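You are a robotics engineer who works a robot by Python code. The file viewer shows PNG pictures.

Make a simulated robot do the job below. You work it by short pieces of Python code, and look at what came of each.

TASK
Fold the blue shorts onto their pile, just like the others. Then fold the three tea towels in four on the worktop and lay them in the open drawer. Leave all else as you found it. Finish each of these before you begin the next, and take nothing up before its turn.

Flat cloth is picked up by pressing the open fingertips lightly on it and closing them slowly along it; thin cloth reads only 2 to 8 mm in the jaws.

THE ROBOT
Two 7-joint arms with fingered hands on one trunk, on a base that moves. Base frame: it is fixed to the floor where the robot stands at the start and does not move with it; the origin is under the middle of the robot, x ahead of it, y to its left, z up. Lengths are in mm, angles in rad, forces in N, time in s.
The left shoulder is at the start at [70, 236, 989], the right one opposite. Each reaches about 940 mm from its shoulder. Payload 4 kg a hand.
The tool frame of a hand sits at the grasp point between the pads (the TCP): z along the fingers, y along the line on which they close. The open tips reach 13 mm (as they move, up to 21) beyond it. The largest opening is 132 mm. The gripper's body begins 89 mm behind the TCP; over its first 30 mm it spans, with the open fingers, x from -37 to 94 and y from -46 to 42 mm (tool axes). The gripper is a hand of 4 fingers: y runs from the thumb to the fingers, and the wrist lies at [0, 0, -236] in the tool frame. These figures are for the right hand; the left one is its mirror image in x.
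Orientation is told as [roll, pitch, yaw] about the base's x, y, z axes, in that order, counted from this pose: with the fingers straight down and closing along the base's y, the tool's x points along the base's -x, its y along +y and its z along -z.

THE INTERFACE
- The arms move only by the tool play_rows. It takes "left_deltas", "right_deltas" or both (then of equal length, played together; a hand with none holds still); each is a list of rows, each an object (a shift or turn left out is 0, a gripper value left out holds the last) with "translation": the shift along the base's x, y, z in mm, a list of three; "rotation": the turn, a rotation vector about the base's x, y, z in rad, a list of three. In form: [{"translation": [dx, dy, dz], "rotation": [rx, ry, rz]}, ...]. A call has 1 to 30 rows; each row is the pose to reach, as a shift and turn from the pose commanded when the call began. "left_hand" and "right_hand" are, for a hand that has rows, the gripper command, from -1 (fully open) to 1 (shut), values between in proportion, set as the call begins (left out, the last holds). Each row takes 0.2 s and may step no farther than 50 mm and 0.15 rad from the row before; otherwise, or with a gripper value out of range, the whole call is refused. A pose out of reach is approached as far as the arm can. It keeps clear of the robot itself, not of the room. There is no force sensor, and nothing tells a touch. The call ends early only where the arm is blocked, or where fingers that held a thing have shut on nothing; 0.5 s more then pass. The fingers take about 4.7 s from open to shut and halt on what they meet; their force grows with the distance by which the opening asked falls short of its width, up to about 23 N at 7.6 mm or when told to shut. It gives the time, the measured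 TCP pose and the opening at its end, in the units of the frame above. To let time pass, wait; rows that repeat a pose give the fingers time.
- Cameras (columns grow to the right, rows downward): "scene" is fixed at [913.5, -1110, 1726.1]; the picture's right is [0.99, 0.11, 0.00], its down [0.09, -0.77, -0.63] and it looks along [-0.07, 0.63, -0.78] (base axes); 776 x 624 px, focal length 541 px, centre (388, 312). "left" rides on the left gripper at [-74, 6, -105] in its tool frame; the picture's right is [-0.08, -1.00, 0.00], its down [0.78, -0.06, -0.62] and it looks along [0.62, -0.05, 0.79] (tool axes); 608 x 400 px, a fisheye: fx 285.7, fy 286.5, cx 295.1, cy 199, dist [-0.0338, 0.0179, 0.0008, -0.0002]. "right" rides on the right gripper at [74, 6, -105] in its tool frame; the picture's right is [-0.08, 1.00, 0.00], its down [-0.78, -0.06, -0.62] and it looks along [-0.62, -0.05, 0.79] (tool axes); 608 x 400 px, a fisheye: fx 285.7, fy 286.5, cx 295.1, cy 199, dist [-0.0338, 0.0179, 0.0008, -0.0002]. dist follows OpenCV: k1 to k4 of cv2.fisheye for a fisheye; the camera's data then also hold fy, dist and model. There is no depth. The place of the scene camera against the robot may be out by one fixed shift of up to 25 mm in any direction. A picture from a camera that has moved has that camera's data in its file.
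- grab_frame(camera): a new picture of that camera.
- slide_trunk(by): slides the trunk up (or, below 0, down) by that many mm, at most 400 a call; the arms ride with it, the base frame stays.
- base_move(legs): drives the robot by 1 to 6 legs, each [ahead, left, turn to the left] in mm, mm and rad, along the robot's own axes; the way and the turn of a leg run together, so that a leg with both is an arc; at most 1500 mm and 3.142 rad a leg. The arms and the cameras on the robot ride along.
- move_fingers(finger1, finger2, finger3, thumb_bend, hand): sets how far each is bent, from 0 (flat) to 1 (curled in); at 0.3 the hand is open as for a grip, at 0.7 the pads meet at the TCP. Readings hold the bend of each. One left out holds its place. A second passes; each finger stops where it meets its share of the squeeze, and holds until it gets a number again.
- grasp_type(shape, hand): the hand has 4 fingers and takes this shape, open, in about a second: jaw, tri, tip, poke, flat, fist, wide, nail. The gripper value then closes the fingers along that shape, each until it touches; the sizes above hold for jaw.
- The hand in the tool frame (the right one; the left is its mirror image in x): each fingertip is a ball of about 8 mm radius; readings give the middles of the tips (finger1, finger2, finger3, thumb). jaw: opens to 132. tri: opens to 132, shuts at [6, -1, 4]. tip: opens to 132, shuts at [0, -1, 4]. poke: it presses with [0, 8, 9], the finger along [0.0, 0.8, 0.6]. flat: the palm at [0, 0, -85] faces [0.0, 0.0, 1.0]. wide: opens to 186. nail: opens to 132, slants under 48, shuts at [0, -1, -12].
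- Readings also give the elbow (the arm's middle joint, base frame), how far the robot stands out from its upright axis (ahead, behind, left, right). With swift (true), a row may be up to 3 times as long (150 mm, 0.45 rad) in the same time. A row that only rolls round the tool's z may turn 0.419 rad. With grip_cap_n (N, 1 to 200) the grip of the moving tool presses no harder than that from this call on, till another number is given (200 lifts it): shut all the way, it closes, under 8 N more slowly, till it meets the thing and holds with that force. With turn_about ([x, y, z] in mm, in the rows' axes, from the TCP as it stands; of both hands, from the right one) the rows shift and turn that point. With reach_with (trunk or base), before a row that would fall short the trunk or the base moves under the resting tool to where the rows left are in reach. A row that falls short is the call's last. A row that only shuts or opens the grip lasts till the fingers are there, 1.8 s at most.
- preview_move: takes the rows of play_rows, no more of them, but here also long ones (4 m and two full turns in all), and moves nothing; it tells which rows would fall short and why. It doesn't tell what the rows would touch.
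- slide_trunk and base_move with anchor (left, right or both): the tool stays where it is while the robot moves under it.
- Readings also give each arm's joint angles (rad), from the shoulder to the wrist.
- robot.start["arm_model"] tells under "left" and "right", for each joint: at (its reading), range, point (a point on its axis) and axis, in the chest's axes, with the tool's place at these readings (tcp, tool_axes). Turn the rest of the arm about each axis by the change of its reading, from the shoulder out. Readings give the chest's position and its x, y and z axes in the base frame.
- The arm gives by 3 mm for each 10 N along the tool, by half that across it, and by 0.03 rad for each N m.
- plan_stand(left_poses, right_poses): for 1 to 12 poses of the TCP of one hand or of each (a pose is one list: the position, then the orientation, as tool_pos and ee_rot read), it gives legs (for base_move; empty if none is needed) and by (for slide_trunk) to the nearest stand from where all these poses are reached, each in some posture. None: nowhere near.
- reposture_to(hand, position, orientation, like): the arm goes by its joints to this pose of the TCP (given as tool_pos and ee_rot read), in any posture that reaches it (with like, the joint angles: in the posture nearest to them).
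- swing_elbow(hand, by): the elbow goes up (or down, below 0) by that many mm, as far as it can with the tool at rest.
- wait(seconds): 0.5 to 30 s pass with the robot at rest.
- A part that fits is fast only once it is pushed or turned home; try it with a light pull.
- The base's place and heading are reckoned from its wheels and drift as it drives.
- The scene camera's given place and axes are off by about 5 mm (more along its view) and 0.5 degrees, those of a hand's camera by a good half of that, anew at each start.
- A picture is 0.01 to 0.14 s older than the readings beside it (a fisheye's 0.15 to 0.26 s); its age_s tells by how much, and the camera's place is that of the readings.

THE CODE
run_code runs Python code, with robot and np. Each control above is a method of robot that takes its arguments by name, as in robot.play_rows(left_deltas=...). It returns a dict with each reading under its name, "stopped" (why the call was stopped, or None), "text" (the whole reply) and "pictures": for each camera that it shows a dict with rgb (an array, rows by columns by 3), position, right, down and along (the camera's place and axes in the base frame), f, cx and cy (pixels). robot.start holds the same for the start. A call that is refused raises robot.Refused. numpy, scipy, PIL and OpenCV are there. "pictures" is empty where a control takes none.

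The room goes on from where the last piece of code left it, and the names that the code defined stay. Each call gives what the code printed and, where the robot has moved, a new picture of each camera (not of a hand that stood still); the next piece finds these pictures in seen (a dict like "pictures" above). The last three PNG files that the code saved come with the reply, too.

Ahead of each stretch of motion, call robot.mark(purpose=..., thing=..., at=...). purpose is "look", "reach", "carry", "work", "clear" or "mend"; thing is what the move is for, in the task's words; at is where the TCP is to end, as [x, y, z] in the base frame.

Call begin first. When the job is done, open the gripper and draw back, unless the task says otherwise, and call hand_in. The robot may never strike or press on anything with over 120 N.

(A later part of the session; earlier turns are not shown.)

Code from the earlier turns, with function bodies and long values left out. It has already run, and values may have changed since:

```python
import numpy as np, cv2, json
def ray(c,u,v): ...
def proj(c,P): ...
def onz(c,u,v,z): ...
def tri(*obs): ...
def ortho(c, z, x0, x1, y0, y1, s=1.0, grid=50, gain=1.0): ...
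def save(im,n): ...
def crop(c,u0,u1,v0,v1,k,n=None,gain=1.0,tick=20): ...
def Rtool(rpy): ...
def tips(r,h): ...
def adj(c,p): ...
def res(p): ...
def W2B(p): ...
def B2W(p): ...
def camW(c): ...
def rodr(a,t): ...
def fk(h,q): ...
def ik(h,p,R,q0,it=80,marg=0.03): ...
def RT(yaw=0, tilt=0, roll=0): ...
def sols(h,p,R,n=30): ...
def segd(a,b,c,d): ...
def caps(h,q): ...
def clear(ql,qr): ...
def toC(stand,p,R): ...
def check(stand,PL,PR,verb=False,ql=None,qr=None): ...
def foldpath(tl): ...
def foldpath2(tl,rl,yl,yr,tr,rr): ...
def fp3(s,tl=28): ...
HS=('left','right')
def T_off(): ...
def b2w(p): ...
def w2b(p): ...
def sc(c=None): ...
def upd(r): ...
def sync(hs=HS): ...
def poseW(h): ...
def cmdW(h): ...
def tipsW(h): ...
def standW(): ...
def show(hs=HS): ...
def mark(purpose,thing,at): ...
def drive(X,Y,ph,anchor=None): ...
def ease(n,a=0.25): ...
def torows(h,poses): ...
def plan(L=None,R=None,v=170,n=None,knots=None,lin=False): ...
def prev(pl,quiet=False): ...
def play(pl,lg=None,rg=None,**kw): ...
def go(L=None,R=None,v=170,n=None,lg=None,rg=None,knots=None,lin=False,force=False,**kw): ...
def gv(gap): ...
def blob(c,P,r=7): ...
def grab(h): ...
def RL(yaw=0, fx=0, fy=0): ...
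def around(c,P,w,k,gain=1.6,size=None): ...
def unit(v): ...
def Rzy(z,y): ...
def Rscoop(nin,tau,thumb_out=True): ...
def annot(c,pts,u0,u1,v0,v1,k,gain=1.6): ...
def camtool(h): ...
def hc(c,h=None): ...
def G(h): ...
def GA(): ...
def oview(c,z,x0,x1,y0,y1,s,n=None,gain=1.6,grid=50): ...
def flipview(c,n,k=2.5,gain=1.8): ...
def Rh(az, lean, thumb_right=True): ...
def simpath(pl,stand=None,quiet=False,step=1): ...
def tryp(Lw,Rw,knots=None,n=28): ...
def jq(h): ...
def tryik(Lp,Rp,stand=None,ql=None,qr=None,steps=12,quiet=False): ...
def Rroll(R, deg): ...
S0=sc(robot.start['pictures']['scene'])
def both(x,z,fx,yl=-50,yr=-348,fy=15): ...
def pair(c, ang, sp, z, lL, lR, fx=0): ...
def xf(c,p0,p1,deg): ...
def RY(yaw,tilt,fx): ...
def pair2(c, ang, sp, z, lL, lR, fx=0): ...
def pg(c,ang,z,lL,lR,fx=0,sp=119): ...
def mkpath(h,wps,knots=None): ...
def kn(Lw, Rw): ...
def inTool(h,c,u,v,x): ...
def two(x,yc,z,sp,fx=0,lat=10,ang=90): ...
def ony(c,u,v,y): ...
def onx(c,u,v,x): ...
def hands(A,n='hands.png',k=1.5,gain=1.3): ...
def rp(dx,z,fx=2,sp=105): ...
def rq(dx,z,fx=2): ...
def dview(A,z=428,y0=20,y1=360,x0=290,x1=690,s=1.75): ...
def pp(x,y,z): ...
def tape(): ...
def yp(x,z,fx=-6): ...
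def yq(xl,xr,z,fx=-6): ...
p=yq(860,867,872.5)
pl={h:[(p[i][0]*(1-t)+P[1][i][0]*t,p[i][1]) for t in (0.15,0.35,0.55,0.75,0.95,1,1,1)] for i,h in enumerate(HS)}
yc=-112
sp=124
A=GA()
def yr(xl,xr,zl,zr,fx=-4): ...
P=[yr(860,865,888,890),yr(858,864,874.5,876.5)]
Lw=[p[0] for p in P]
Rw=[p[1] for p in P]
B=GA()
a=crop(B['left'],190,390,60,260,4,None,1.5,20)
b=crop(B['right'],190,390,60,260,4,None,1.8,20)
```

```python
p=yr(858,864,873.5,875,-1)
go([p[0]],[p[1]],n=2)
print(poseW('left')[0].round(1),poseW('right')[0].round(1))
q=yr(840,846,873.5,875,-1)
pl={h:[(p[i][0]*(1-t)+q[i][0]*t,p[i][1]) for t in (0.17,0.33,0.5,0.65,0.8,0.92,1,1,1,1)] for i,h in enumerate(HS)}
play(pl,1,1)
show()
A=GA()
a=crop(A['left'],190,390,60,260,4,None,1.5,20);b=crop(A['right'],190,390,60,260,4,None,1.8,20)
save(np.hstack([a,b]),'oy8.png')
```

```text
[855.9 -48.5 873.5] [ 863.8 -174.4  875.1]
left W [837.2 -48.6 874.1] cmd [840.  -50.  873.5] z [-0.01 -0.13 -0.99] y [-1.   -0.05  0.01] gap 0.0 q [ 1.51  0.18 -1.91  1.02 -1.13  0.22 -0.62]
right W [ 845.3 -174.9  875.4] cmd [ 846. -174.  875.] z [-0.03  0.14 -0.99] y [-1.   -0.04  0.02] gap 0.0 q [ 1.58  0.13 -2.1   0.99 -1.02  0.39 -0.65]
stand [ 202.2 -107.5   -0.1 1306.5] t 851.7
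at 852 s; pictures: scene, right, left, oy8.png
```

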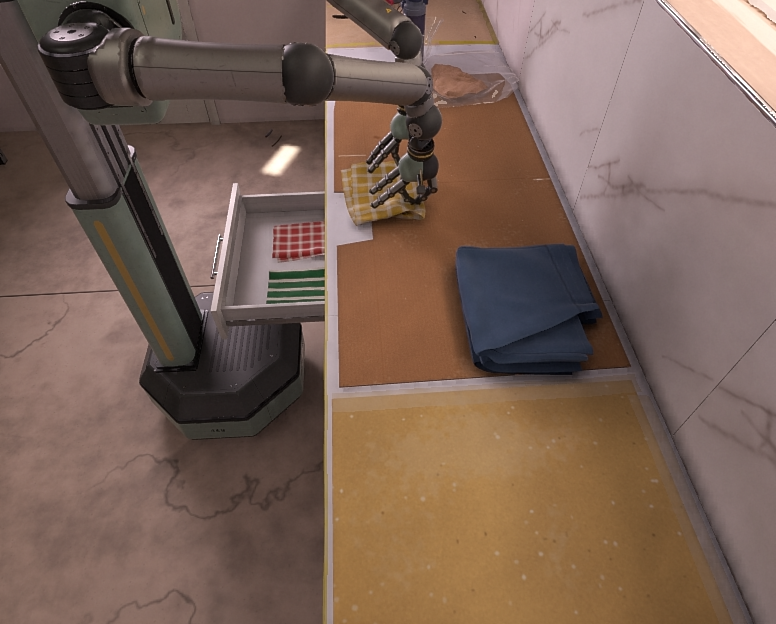

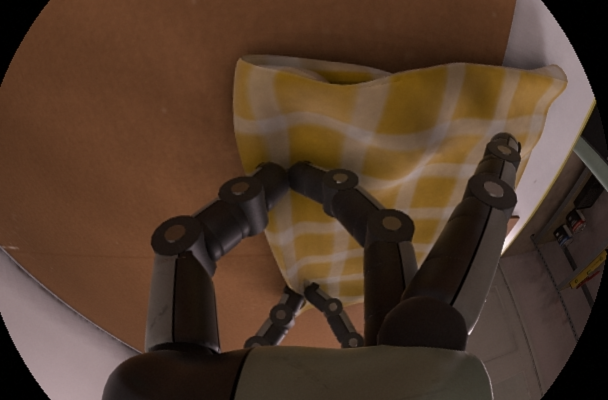

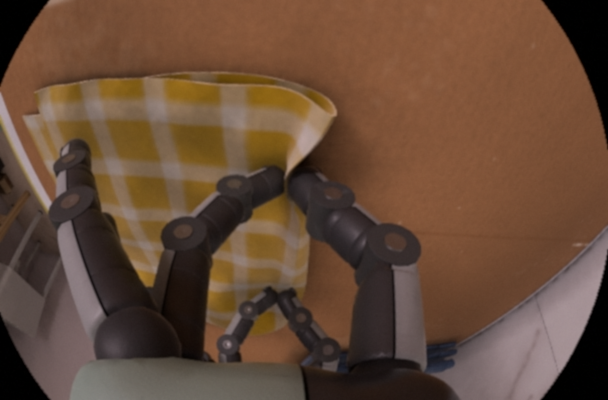

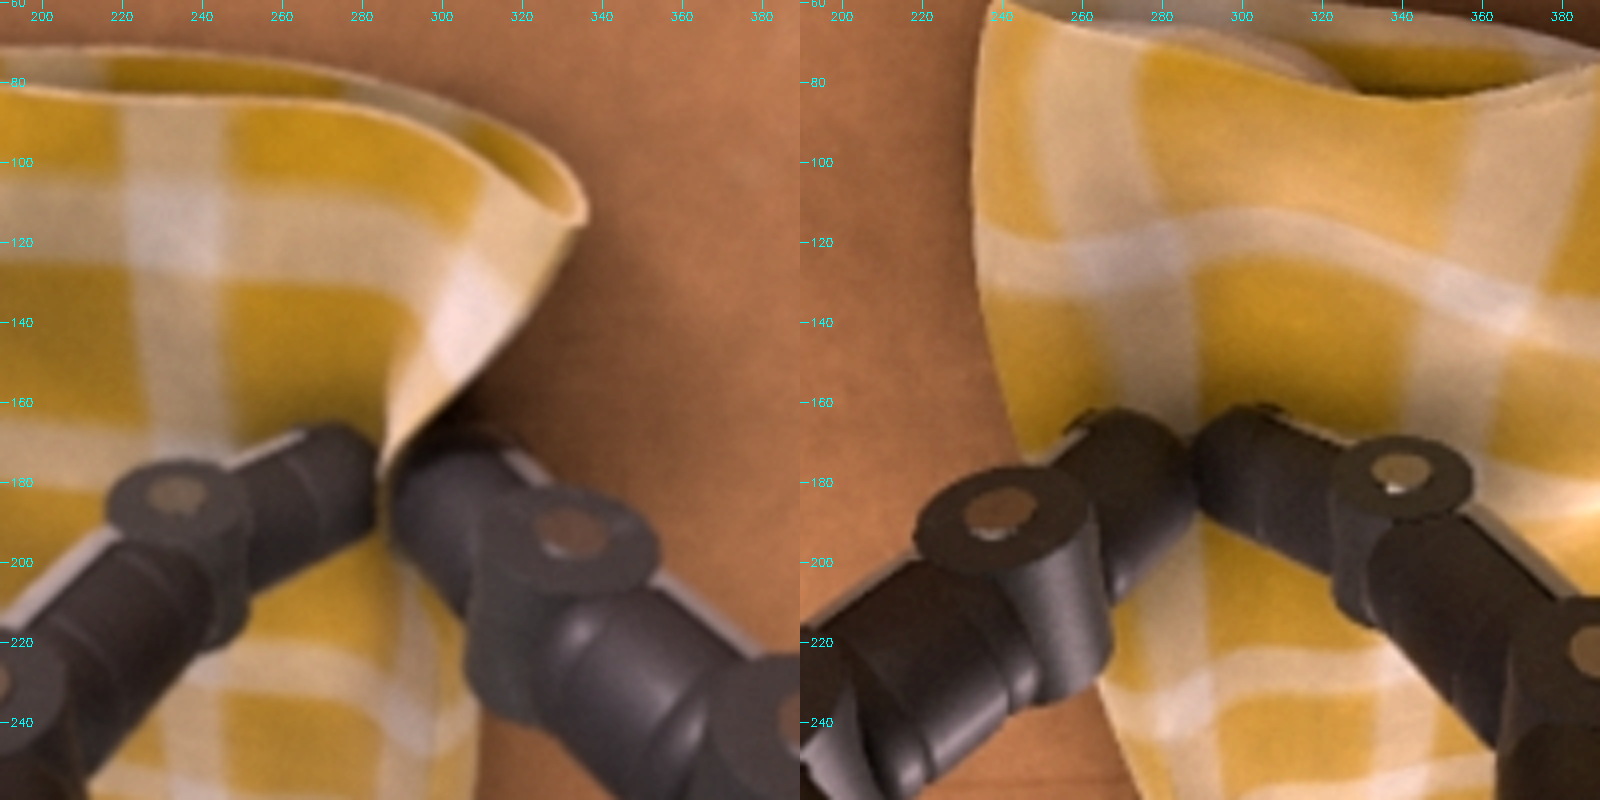

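```python
mark('mend','yellow tea towel',[826,-50,935])
a,b=cmdW('left'),cmdW('right')
Lw=[(a[0]+[0,0,8],a[1]),(np.array([833,-50,910.]),a[1]),(np.array([822,-52,938.]),a[1])]
Rw=[(b[0]+[0,0,12],b[1]),(np.array([852,-172,915.]),b[1]),(np.array([862,-168,935.]),b[1])]
go(Lw,Rw,n=8,knots=kn(Lw,Rw),rg=gv(40))
show()
A=GA();hands(A)
crop(A['scene'],335,450,130,230,9,'sy9.png',1.3,10);
```

```text
left W [820.2 -51.2 938.6] cmd [822. -52. 938.] z [-0.01 -0.13 -0.99] y [-1.   -0.05  0.01] gap 0.0 q [ 1.61  0.26 -1.84  1.22 -1.23  0.2  -0.53]
right W [ 860.7 -168.4  934.7] cmd [ 862. -168.  935.] z [-0.03  0.14 -0.99] y [-1.   -0.04  0.02] gap 38.9 q [ 1.67  0.1  -2.08  0.96 -1.1   0.47 -0.68]
stand [ 202.2 -107.5   -0.1 1306.4] t 854.4
at 854 s; pictures: scene, right, left, hands.png, sy9.png
```

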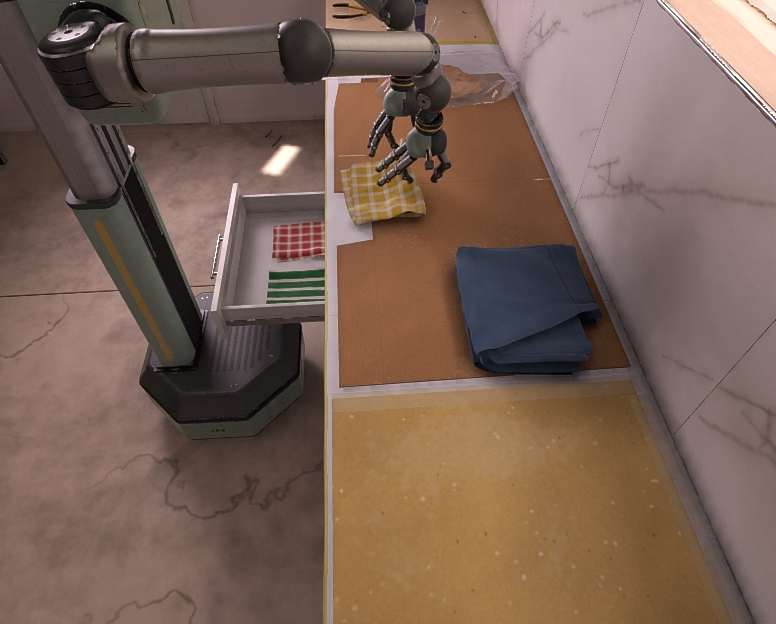

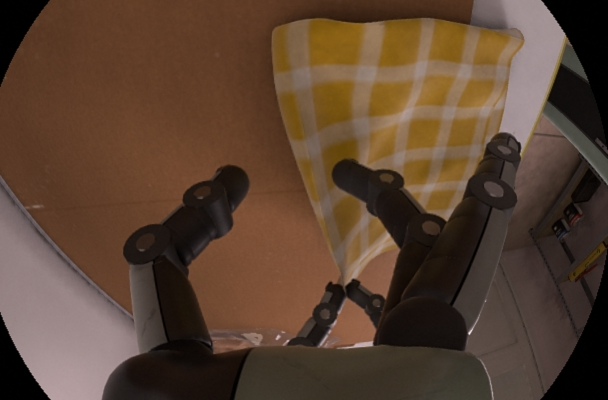

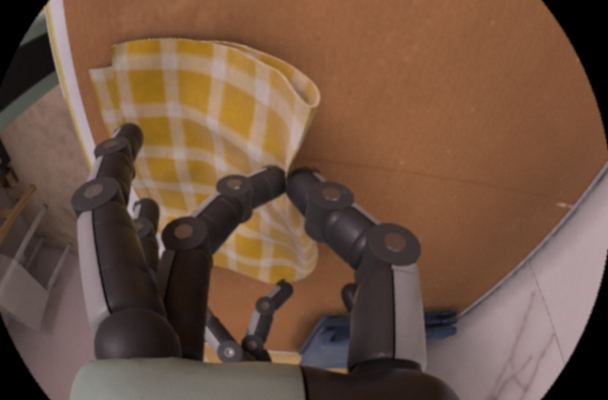

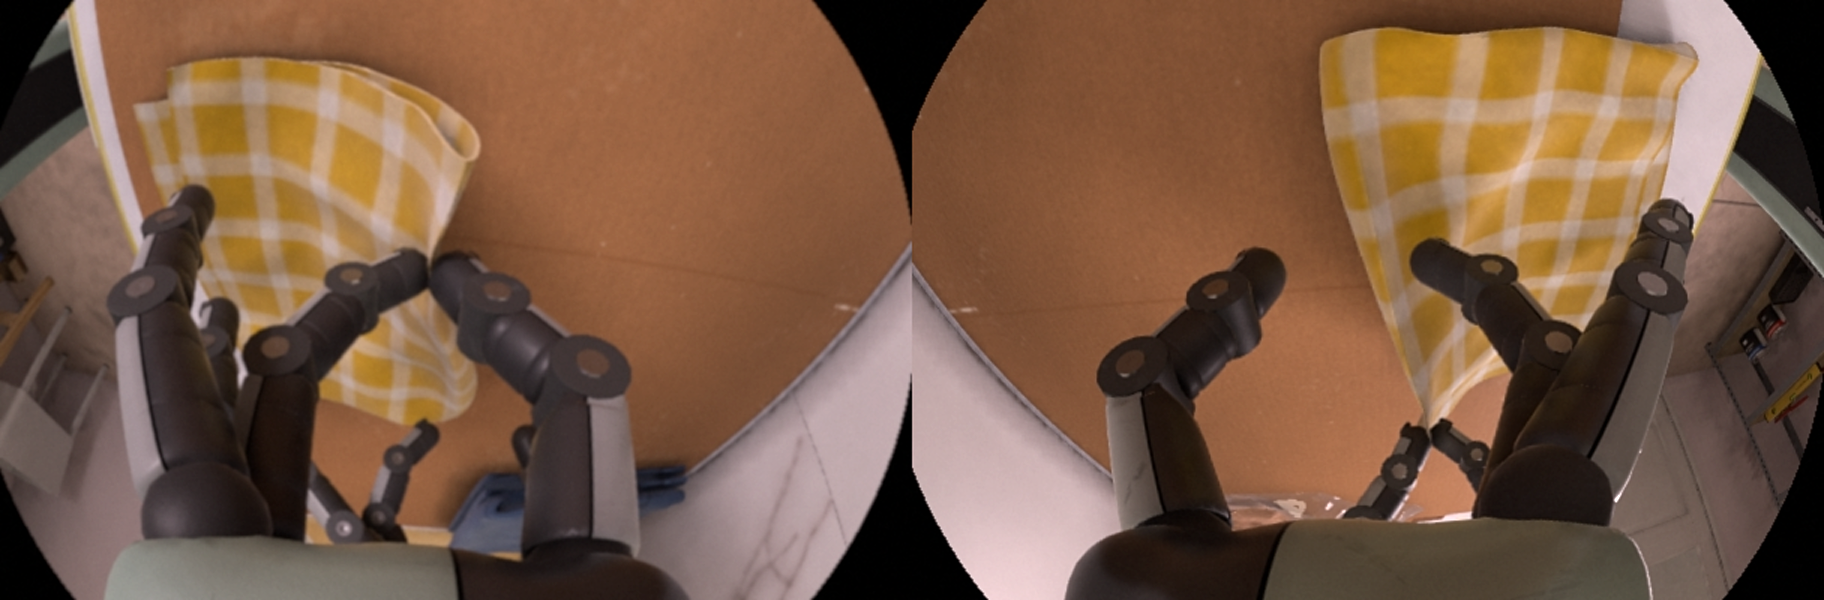

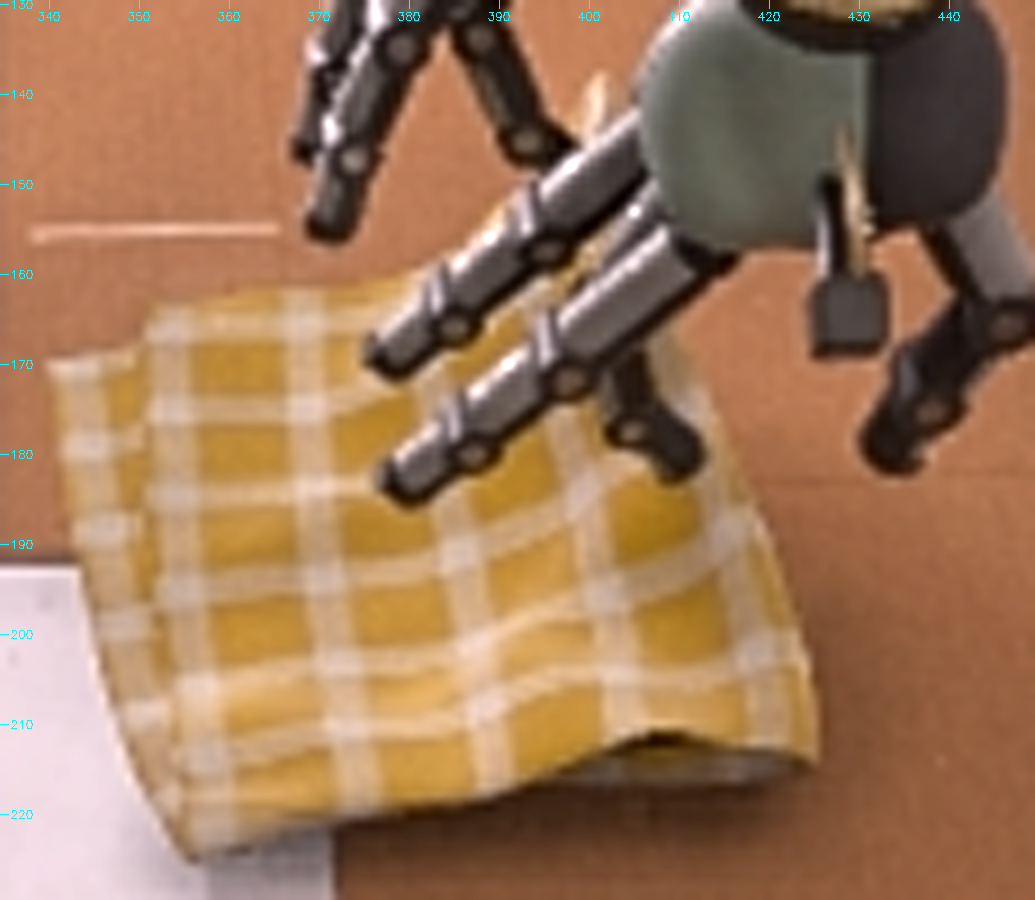

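```python
s,l,r=A['scene'],A['left'],A['right']
a=crop(l,230,350,170,300,7,None,1.5,10);b=crop(r,260,380,10,300,910/290,None,1.7,20)
crop(r,260,400,10,300,4,'ry.png',1.7,10);crop(l,220,340,170,300,8,'ly.png',1.5,10)
print(tri((s,419.5,201.5),(r,292,78)),tri((s,415.5,188),(r,303,135)))
print(tri((s,424,201),(r,274,80)),tri((s,419,187),(r,288,138)))
```

```text
(array([ 857. , -199.1,  877.8]), [0.9, 0.9]) (array([ 851. , -168.9,  894.6]), [2.4, 2.4])
(array([ 867.6, -199. ,  878.8]), [0.5, 0.5]) (array([ 859.5, -170.2,  898.5]), [2.5, 2.5])
at 854 s; pictures: ry.png, ly.png
```

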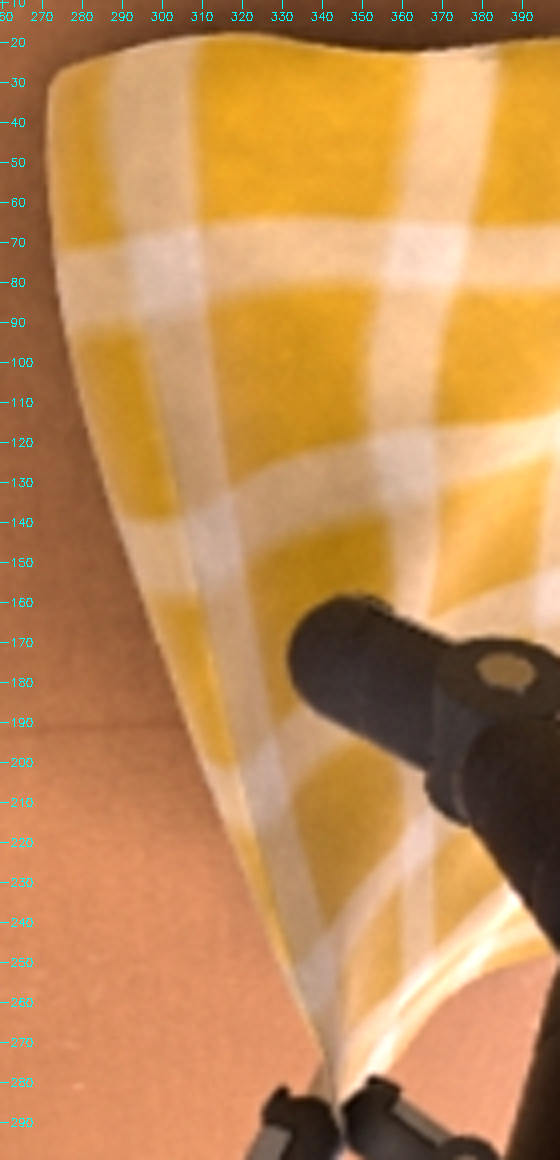

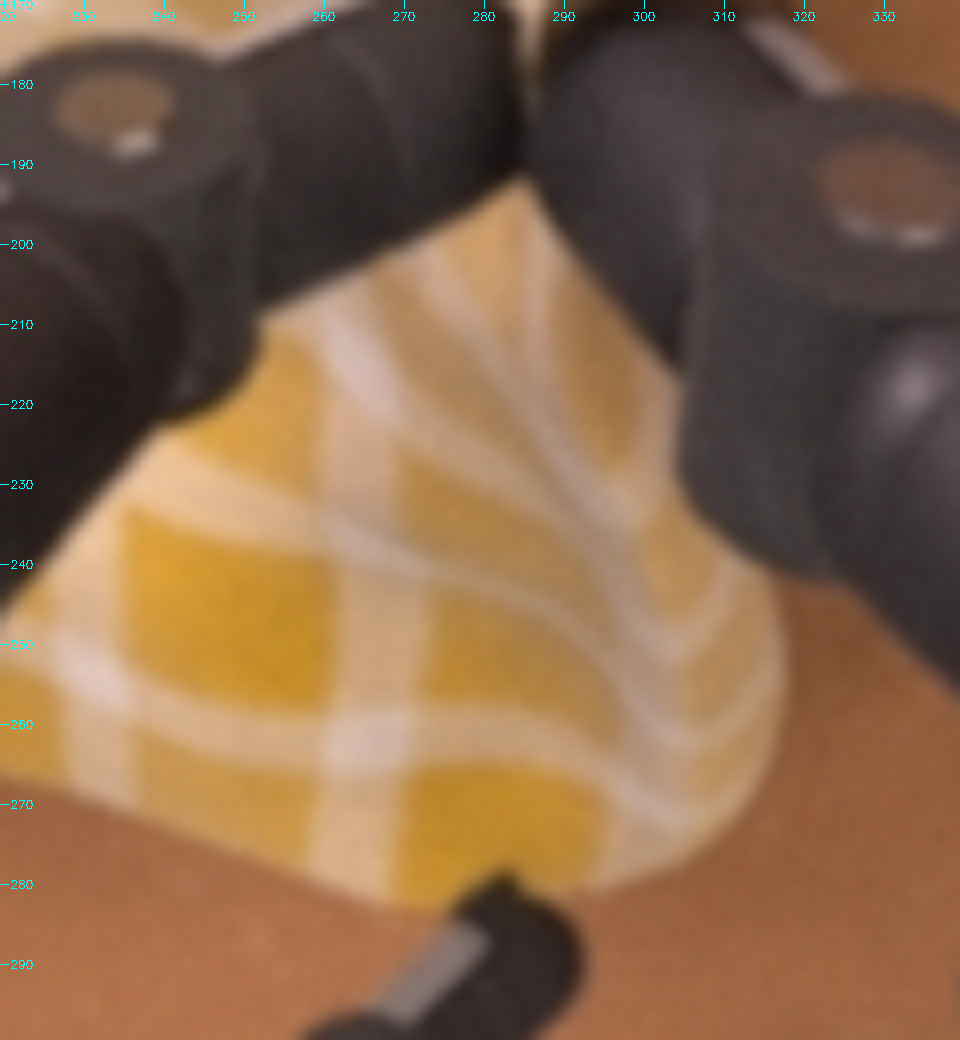

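```python
for nm,L_,R_ in [('f5',(302,270),(301,77)),('e5',(302,261),(312,143)),('d5',(299,249),(325,203)),('c5',(294,232),(339,253)),
                 ('f4',(266,262),(367,73)),('e4',(266,238),(363,128)),('f3',(232,255),None)]:
    if R_: print(nm,tri((l,*L_),(r,*R_)))
print('far side',tri((l,316,253),(r,275,82)),tri((l,312,243),(r,292,148)))
print('scene f5',tri((s,419.5,201.5),(r,301,77)),'e5',tri((s,415.5,188),(r,312,143)),'f4',tri((s,404,204.5),(r,367,73)),'e4',tri((s,402,196),(r,363,128)))
```

```text
f5 (array([ 852.5, -204.4,  889.4]), [0.6, 0.6])
e5 (array([ 847.6, -168.8,  901.2]), [0.8, 0.8])
d5 (array([ 840.4, -132.3,  913.8]), [0.9, 0.9])
c5 (array([831.4, -95.2, 927.2]), [0.2, 0.2])
f4 (array([ 815.6, -204.4,  883.8]), [0.1, 0.1])
e4 (array([ 814. , -165.9,  882.1]), [0.3, 0.3])
far side (array([ 866.4, -195.9,  873.4]), [1.6, 1.6]) (array([ 857. , -157.6,  889. ]), [3.1, 3.1])
scene f5 (array([ 854.2, -201.2,  880.2]), [1.5, 1.5]) e5 (array([ 848.6, -162.3,  891.3]), [1.0, 1.0]) f4 (array([ 815.7, -202.7,  875.7]), [2.4, 2.4]) e4 (array([ 813.9, -161.3,  870.2]), [3.6, 3.6])
at 854 s; pictures: none, as the robot has not moved
```

```python
Rr=two(0,0,0,100,-11,8,98)[1][1]
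Rw=[(np.array([857,-174,910.]),Rr),(np.array([852,-175,890.]),Rr),(np.array([847,-175,882.]),Rr)]
mark('reach','yellow tea towel',[843,-175,882])
go(None,Rw,n=6)
p=cmdW('right')
pl={'right':[(p[0]+np.array([-4,0,0])*t,Rr) for t in (0.25,0.5,0.75,1,1,1,1,1,1)]}
play(pl,None,1)
show()
A=GA();hands(A)
crop(A['right'],190,390,40,280,4,'oy10.png',1.8,20);
```

```text
left W [820.3 -50.7 937.7] cmd [822. -52. 938.] z [-0.01 -0.13 -0.99] y [-1.   -0.05  0.01] gap 0.0 q [ 1.61  0.26 -1.84  1.21 -1.23  0.2  -0.54]
right W [ 842.9 -175.9  881.8] cmd [ 843. -175.  882.] z [-0.21  0.14 -0.97] y [-0.97 -0.14  0.19] gap 0.0 q [ 1.52 -0.12 -2.35  0.52 -1.13  0.87 -0.93]
stand [ 202.2 -107.5   -0.1 1306.3] t 858.8
at 859 s; pictures: scene, right, hands.png, oy10.png
```

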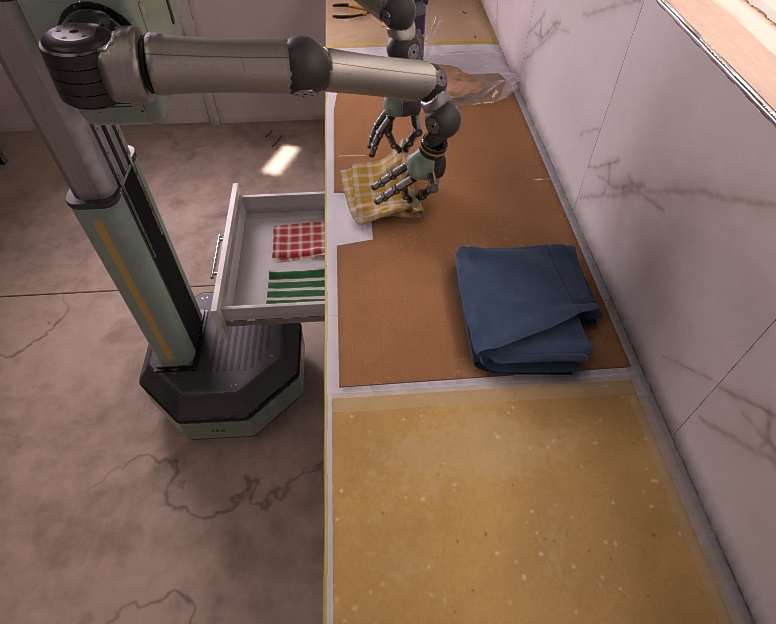

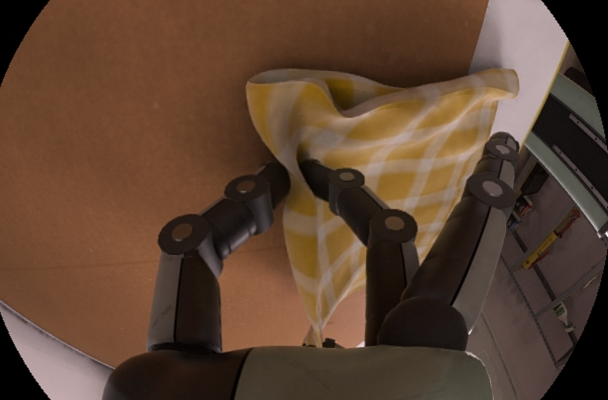

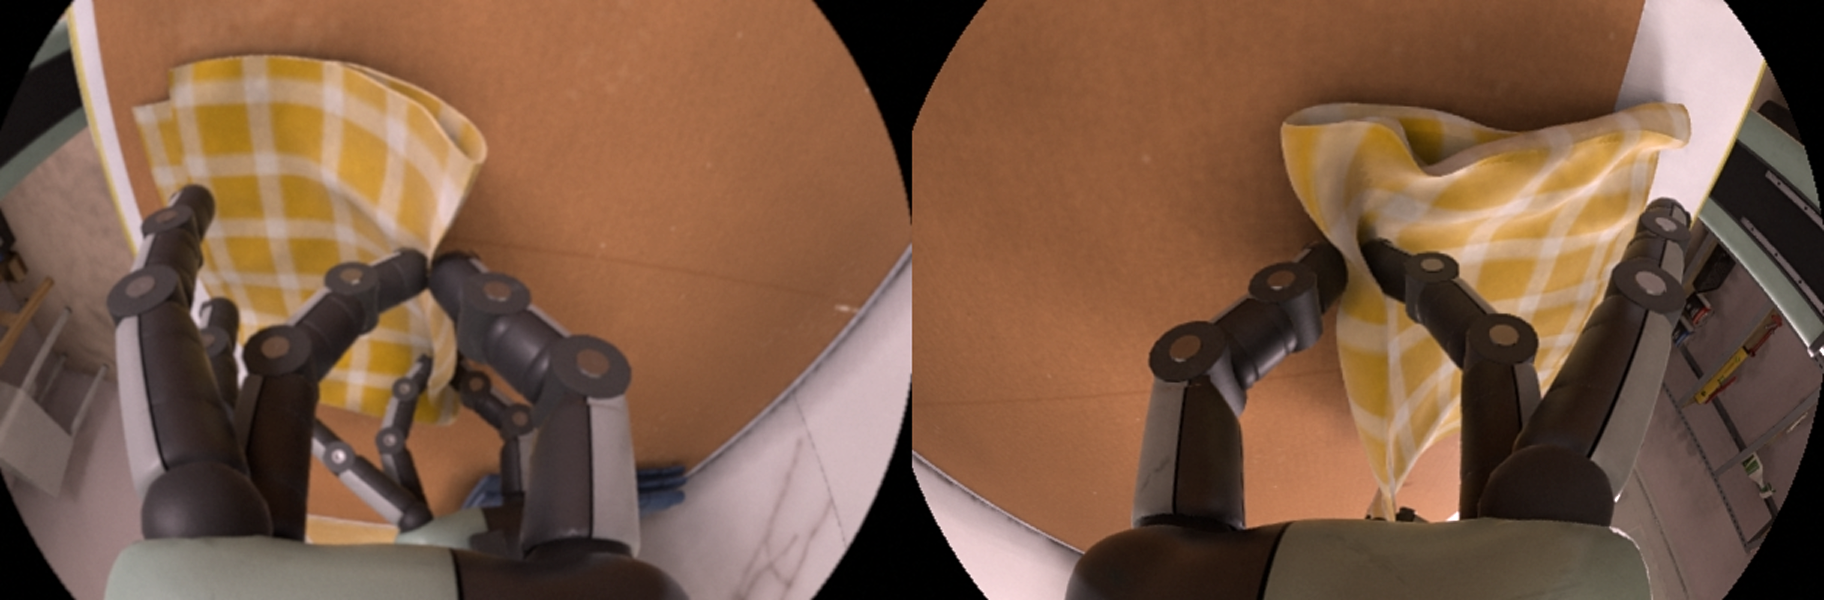

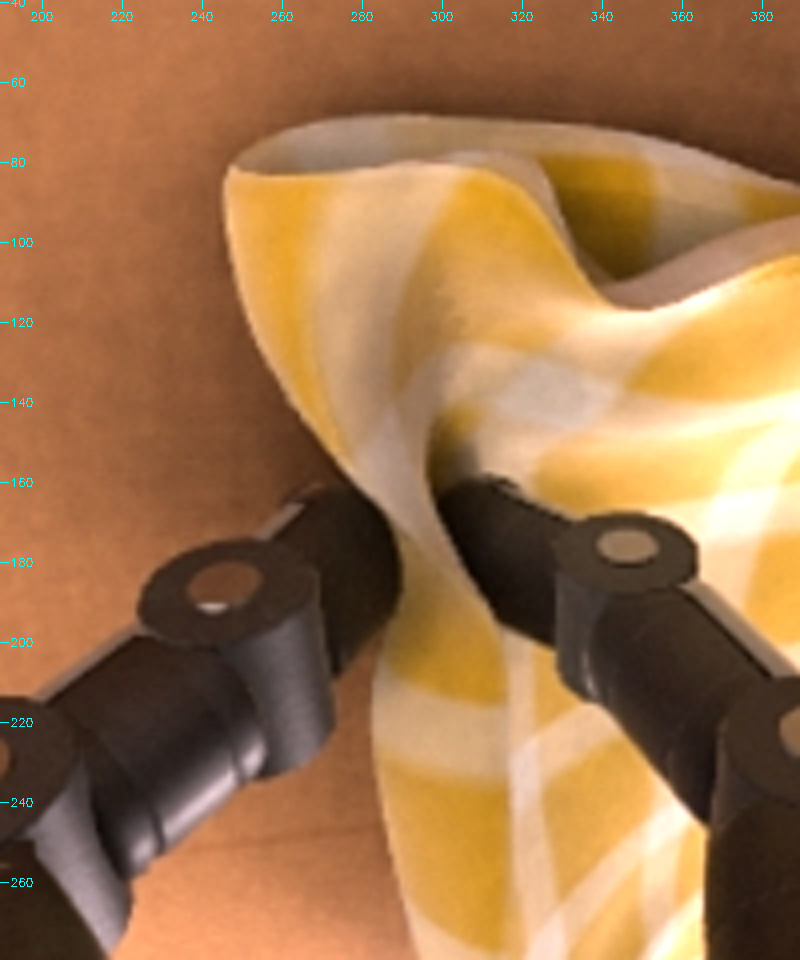

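```python
mark('carry','yellow tea towel',[790,-118,970])
a,b=two(800,-118,965,134,-1,8,92)
Lw=[(np.array([815,-52,945.]),cmdW('left')[1]),(a[0]+[0,0,6],a[1])]
Rw=[(np.array([826,-182,922.]),two(0,0,0,100,-5,8,95)[1][1]),(b[0]+[0,0,-6],b[1])]
go(Lw,Rw,v=80,knots=kn(Lw,Rw))
show()
A=GA();hands(A)
a=crop(A['left'],190,390,30,270,4,None,1.5,20);b=crop(A['right'],190,390,30,270,4,None,1.8,20)
save(np.hstack([a,b]),'oy11.png')
```

```text
left W [796.3 -50.  972.8] cmd [797.7 -51.  971. ] z [-0.01 -0.13 -0.99] y [-1.   -0.05  0.01] gap 0.0 q [ 1.7   0.32 -1.85  1.39 -1.23  0.22 -0.42]
right W [ 801.6 -185.7  959.1] cmd [ 802.3 -185.   959. ] z [-0.02  0.14 -0.99] y [-1.   -0.04  0.02] gap 0.0 q [ 1.66  0.34 -1.84  1.34 -1.24  0.23 -0.58]
stand [ 202.2 -107.5   -0.1 1307.4] t 861.4
at 862 s; pictures: scene, right, left, hands.png, oy11.png
```

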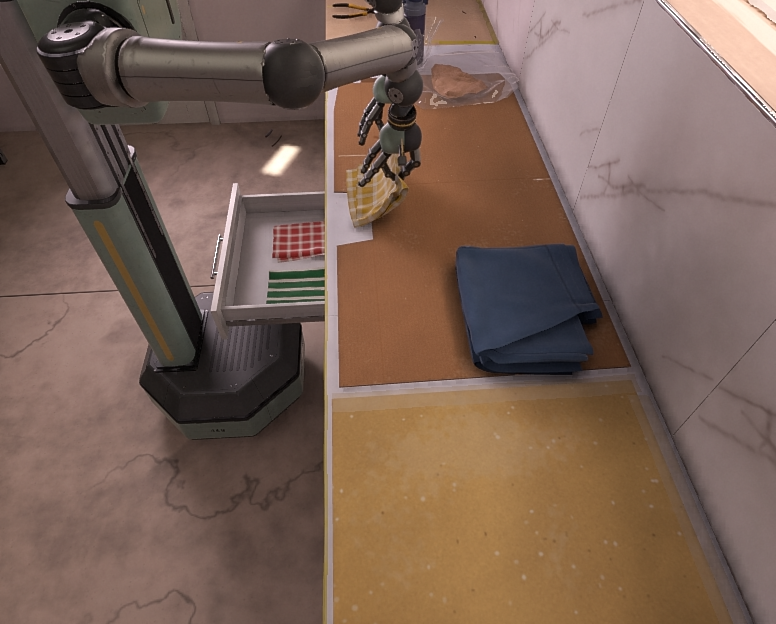

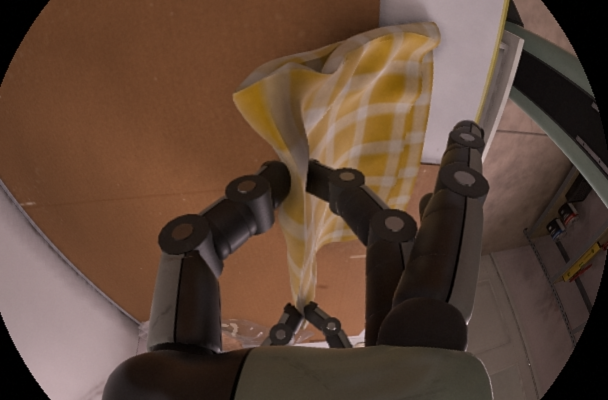

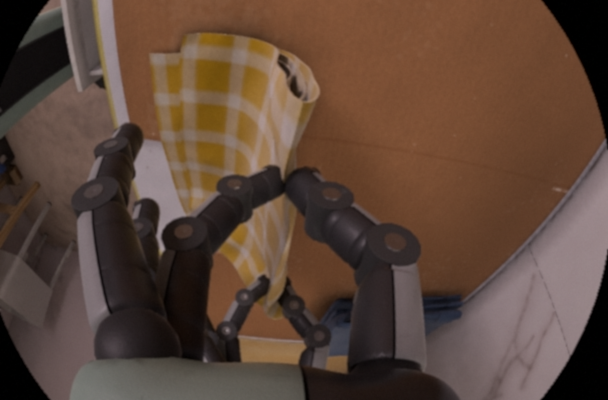

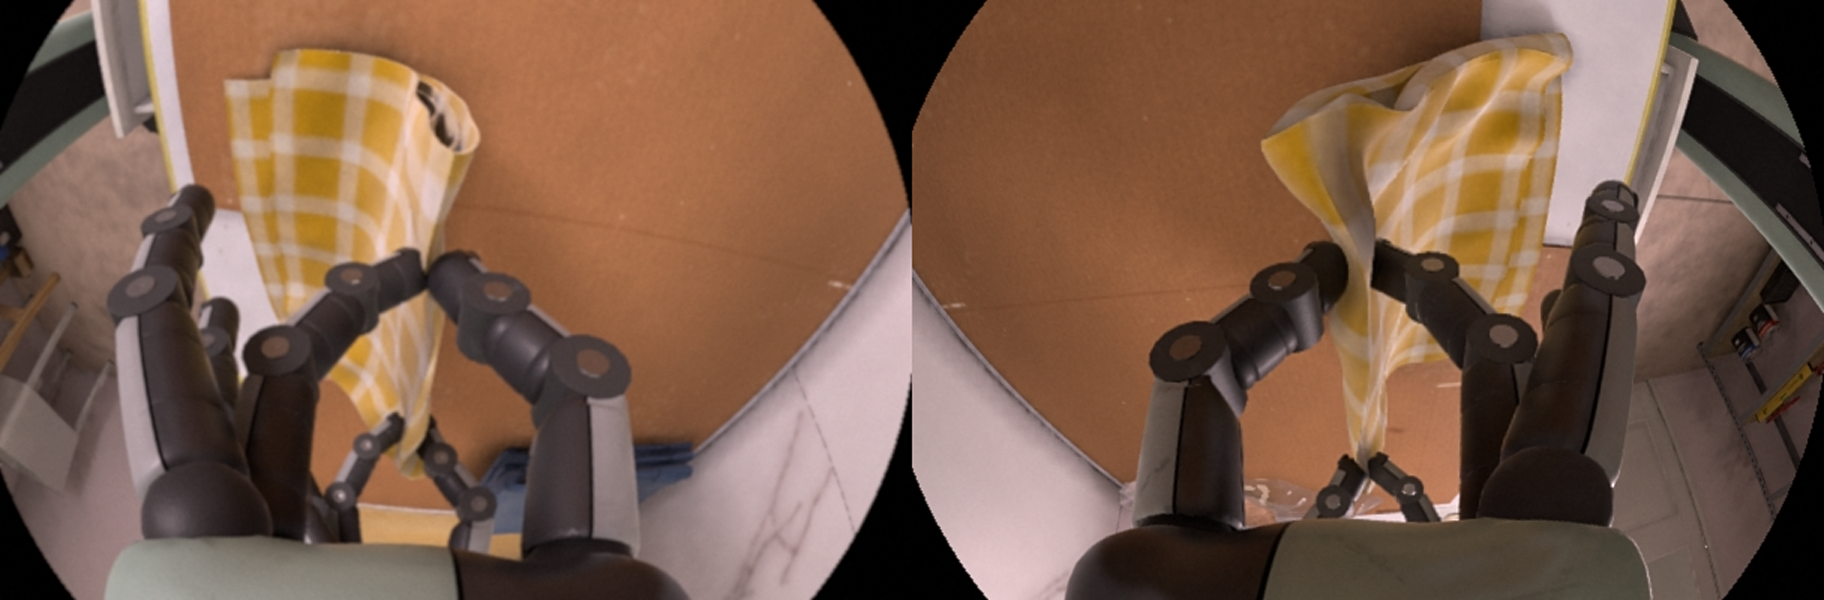

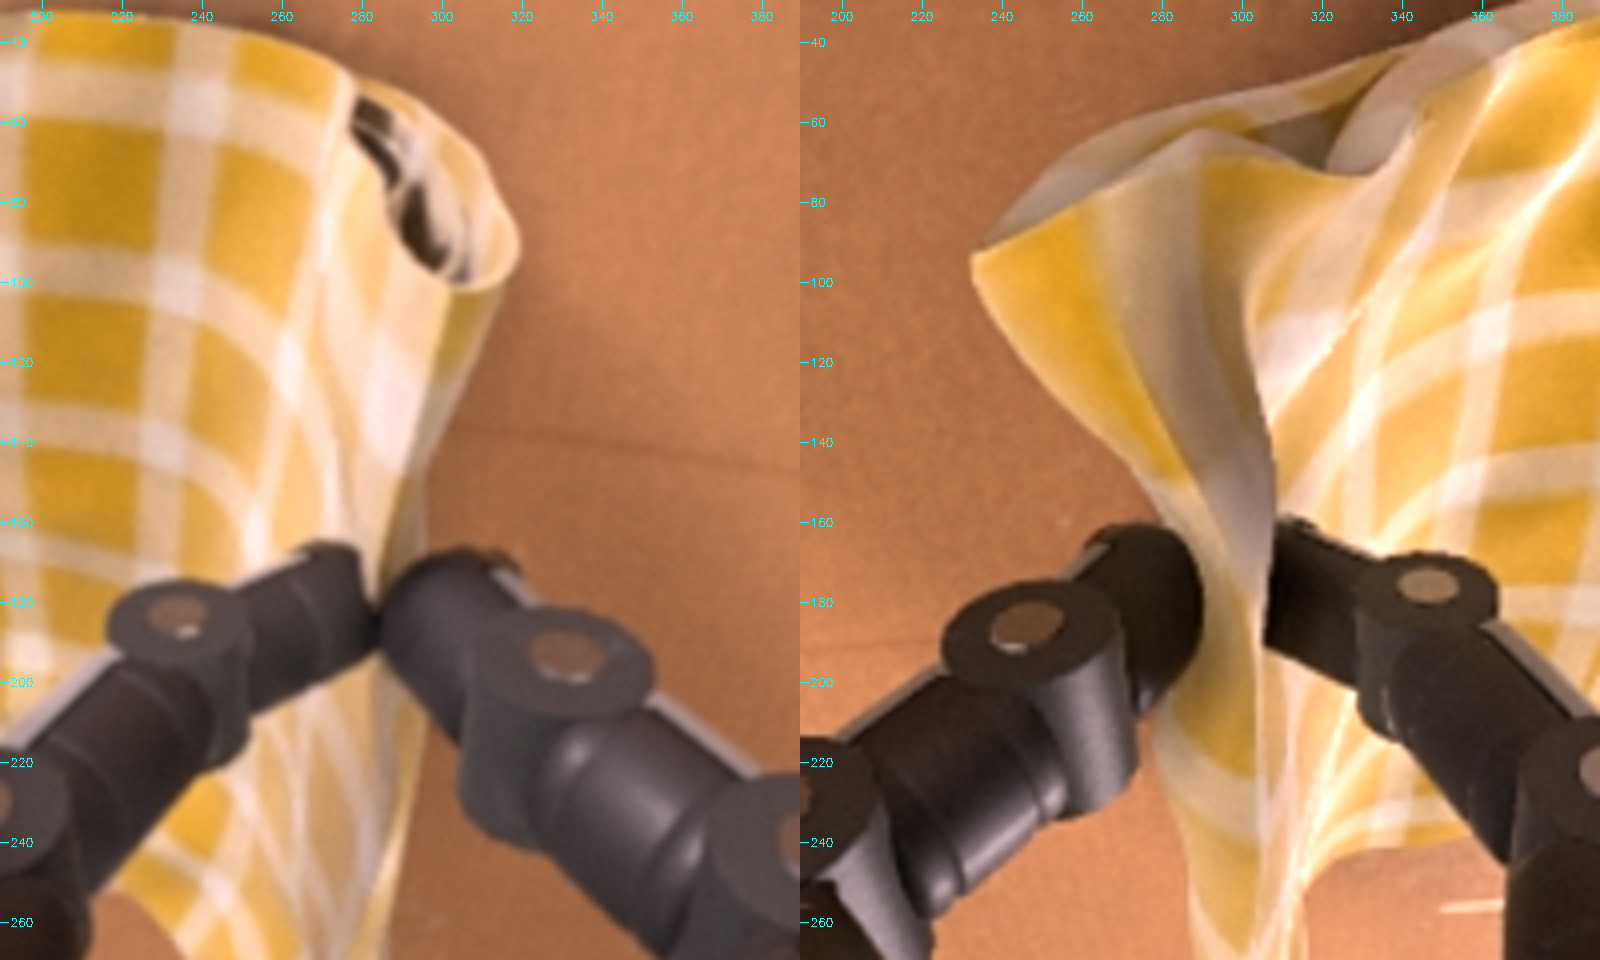

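```python
def yy(x,y,z,fx,lat,ang=90):
    a,b=two(x,y,z,135,fx,lat,ang);return (a[0]+[0,0,7],a[1]),(b[0]+[0,0,-7],b[1])
P=[yy(760,-115,1020,-1,10,91),yy(715,-110,1075,-2,12),yy(695,-108,1110,-2,13)]
Lw=[p[0] for p in P];Rw=[p[1] for p in P]
mark('carry','yellow tea towel',[695,-108,1110])
go(Lw,Rw,v=100,knots=kn(Lw,Rw))
show()
A=GA();hands(A)
crop(A['scene'],300,420,60,220,6,'sy12.png',1.3,10);
```

```text
left W [ 694.1  -39.6 1117.2] cmd [ 695.   -40.5 1117. ] z [-0.03 -0.22 -0.97] y [-1.   -0.01  0.03] gap 0.0 q [ 2.04  0.55 -1.82  1.9  -1.21  0.45 -0.14]
right W [ 694.4 -176.4 1103.1] cmd [ 695.  -175.5 1103. ] z [-0.04  0.22 -0.97] y [-1.   -0.    0.04] gap 0.0 q [ 1.99  0.55 -1.8   1.88 -1.23  0.42 -0.18]
stand [ 202.2 -107.5   -0.1 1307.1] t 865.0
at 867 s; pictures: scene, right, left, hands.png, sy12.png
```

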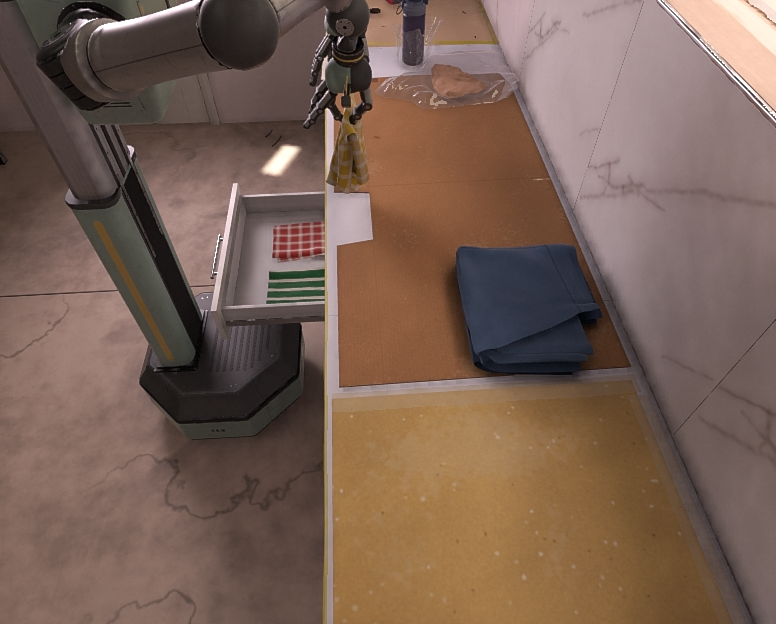

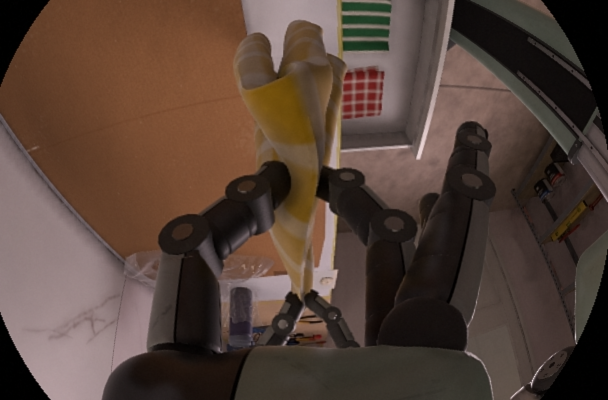

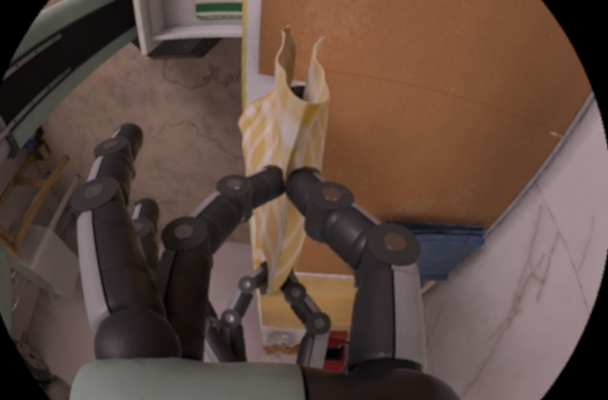

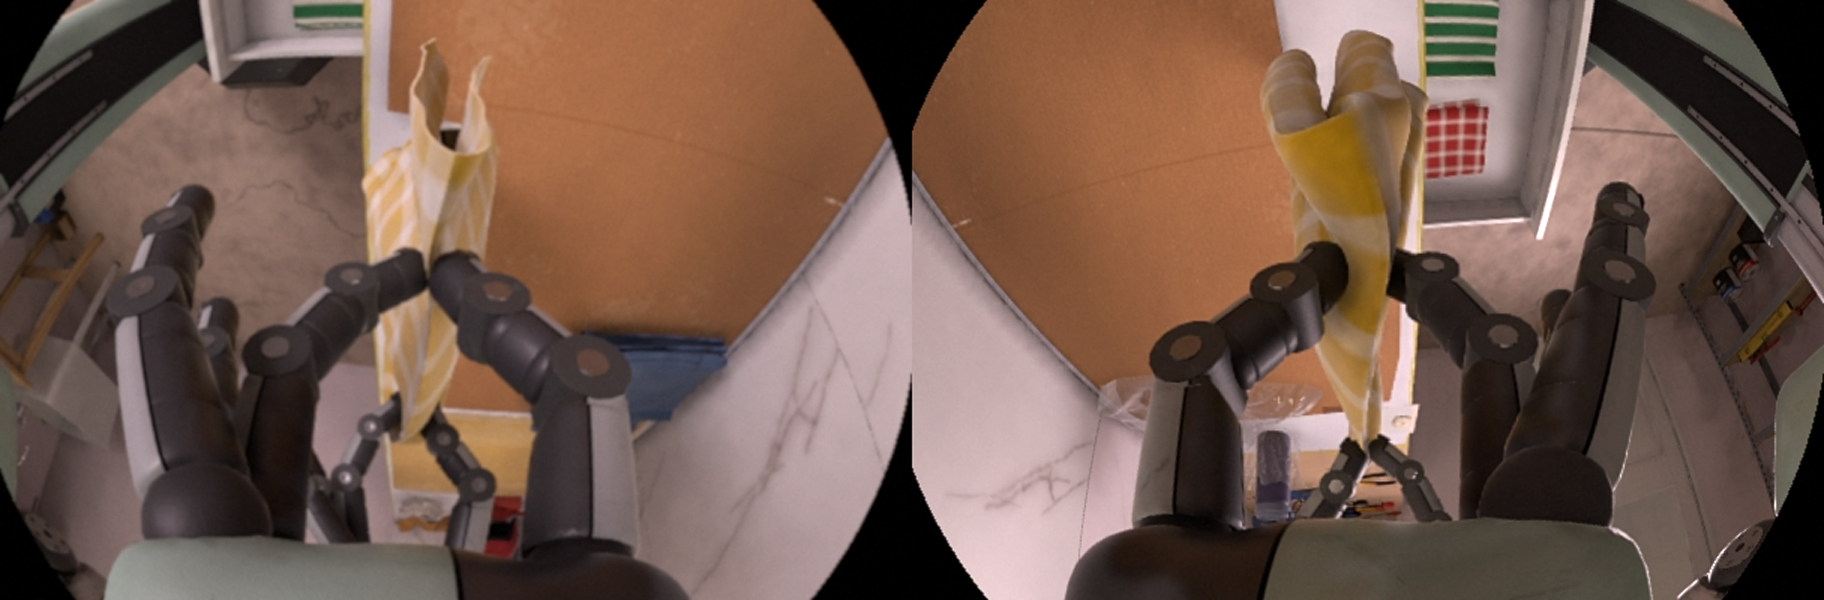

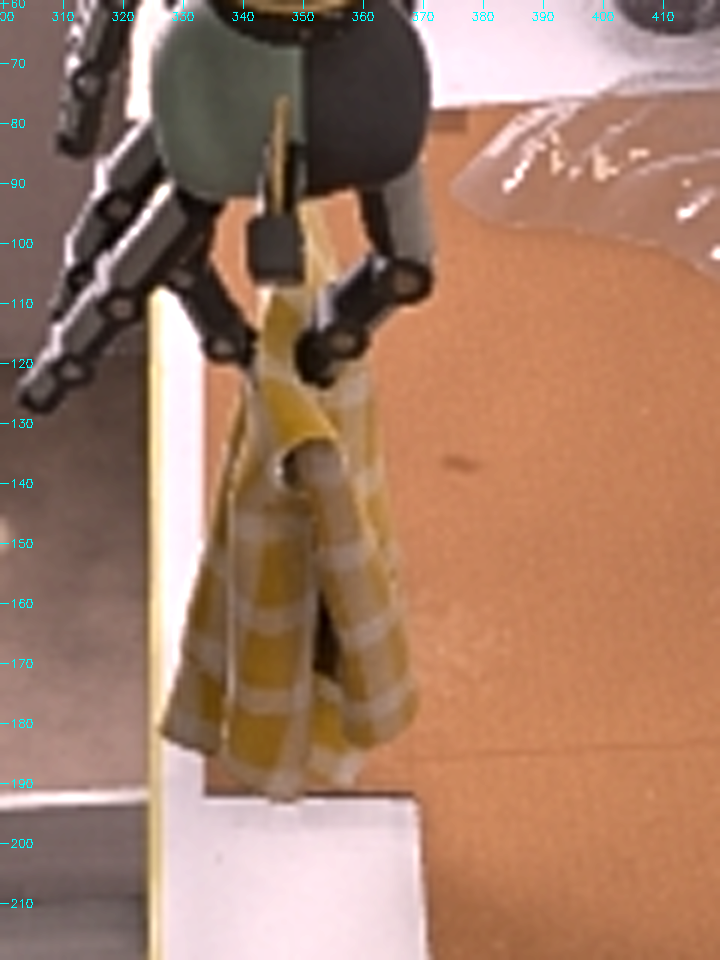

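```python
s,l,r=A['scene'],A['left'],A['right']
print('near right',tri((s,347,193),(r,305,22)))
print('far right',tri((s,363,183),(r,255,35)))
print('near pleat',tri((s,327,182),(r,345,63)),tri((s,327,182),(l,240,122)),tri((r,345,63),(l,240,122)))
print('left corners',[onz(l,287,27,z).round(0) for z in (930,950)],[onz(l,323,38,z).round(0) for z in (910,930)])
a=crop(l,220,350,10,200,5,None,1.4,10);b=crop(r,225,355,10,200,5,None,1.9,10)
save(np.hstack([a,b]),'oy13.png')
```

```text
near right (array([ 676. , -201.4,  916.5]), [5.1, 5.1])
far right (array([ 718.8, -200. ,  941.5]), [1.3, 1.3])
near pleat (array([ 632.2, -151.8,  913.3]), [1.3, 1.3]) (array([ 631.9, -151.8,  913.1]), [1.6, 1.6]) (array([ 630.6, -151.5,  913.5]), [0.3, 0.3])
left corners [array([682., -19., 930.]), array([683., -13., 950.])] [array([719., -33., 910.]), array([717., -27., 930.])]
at 867 s; pictures: oy13.png
```

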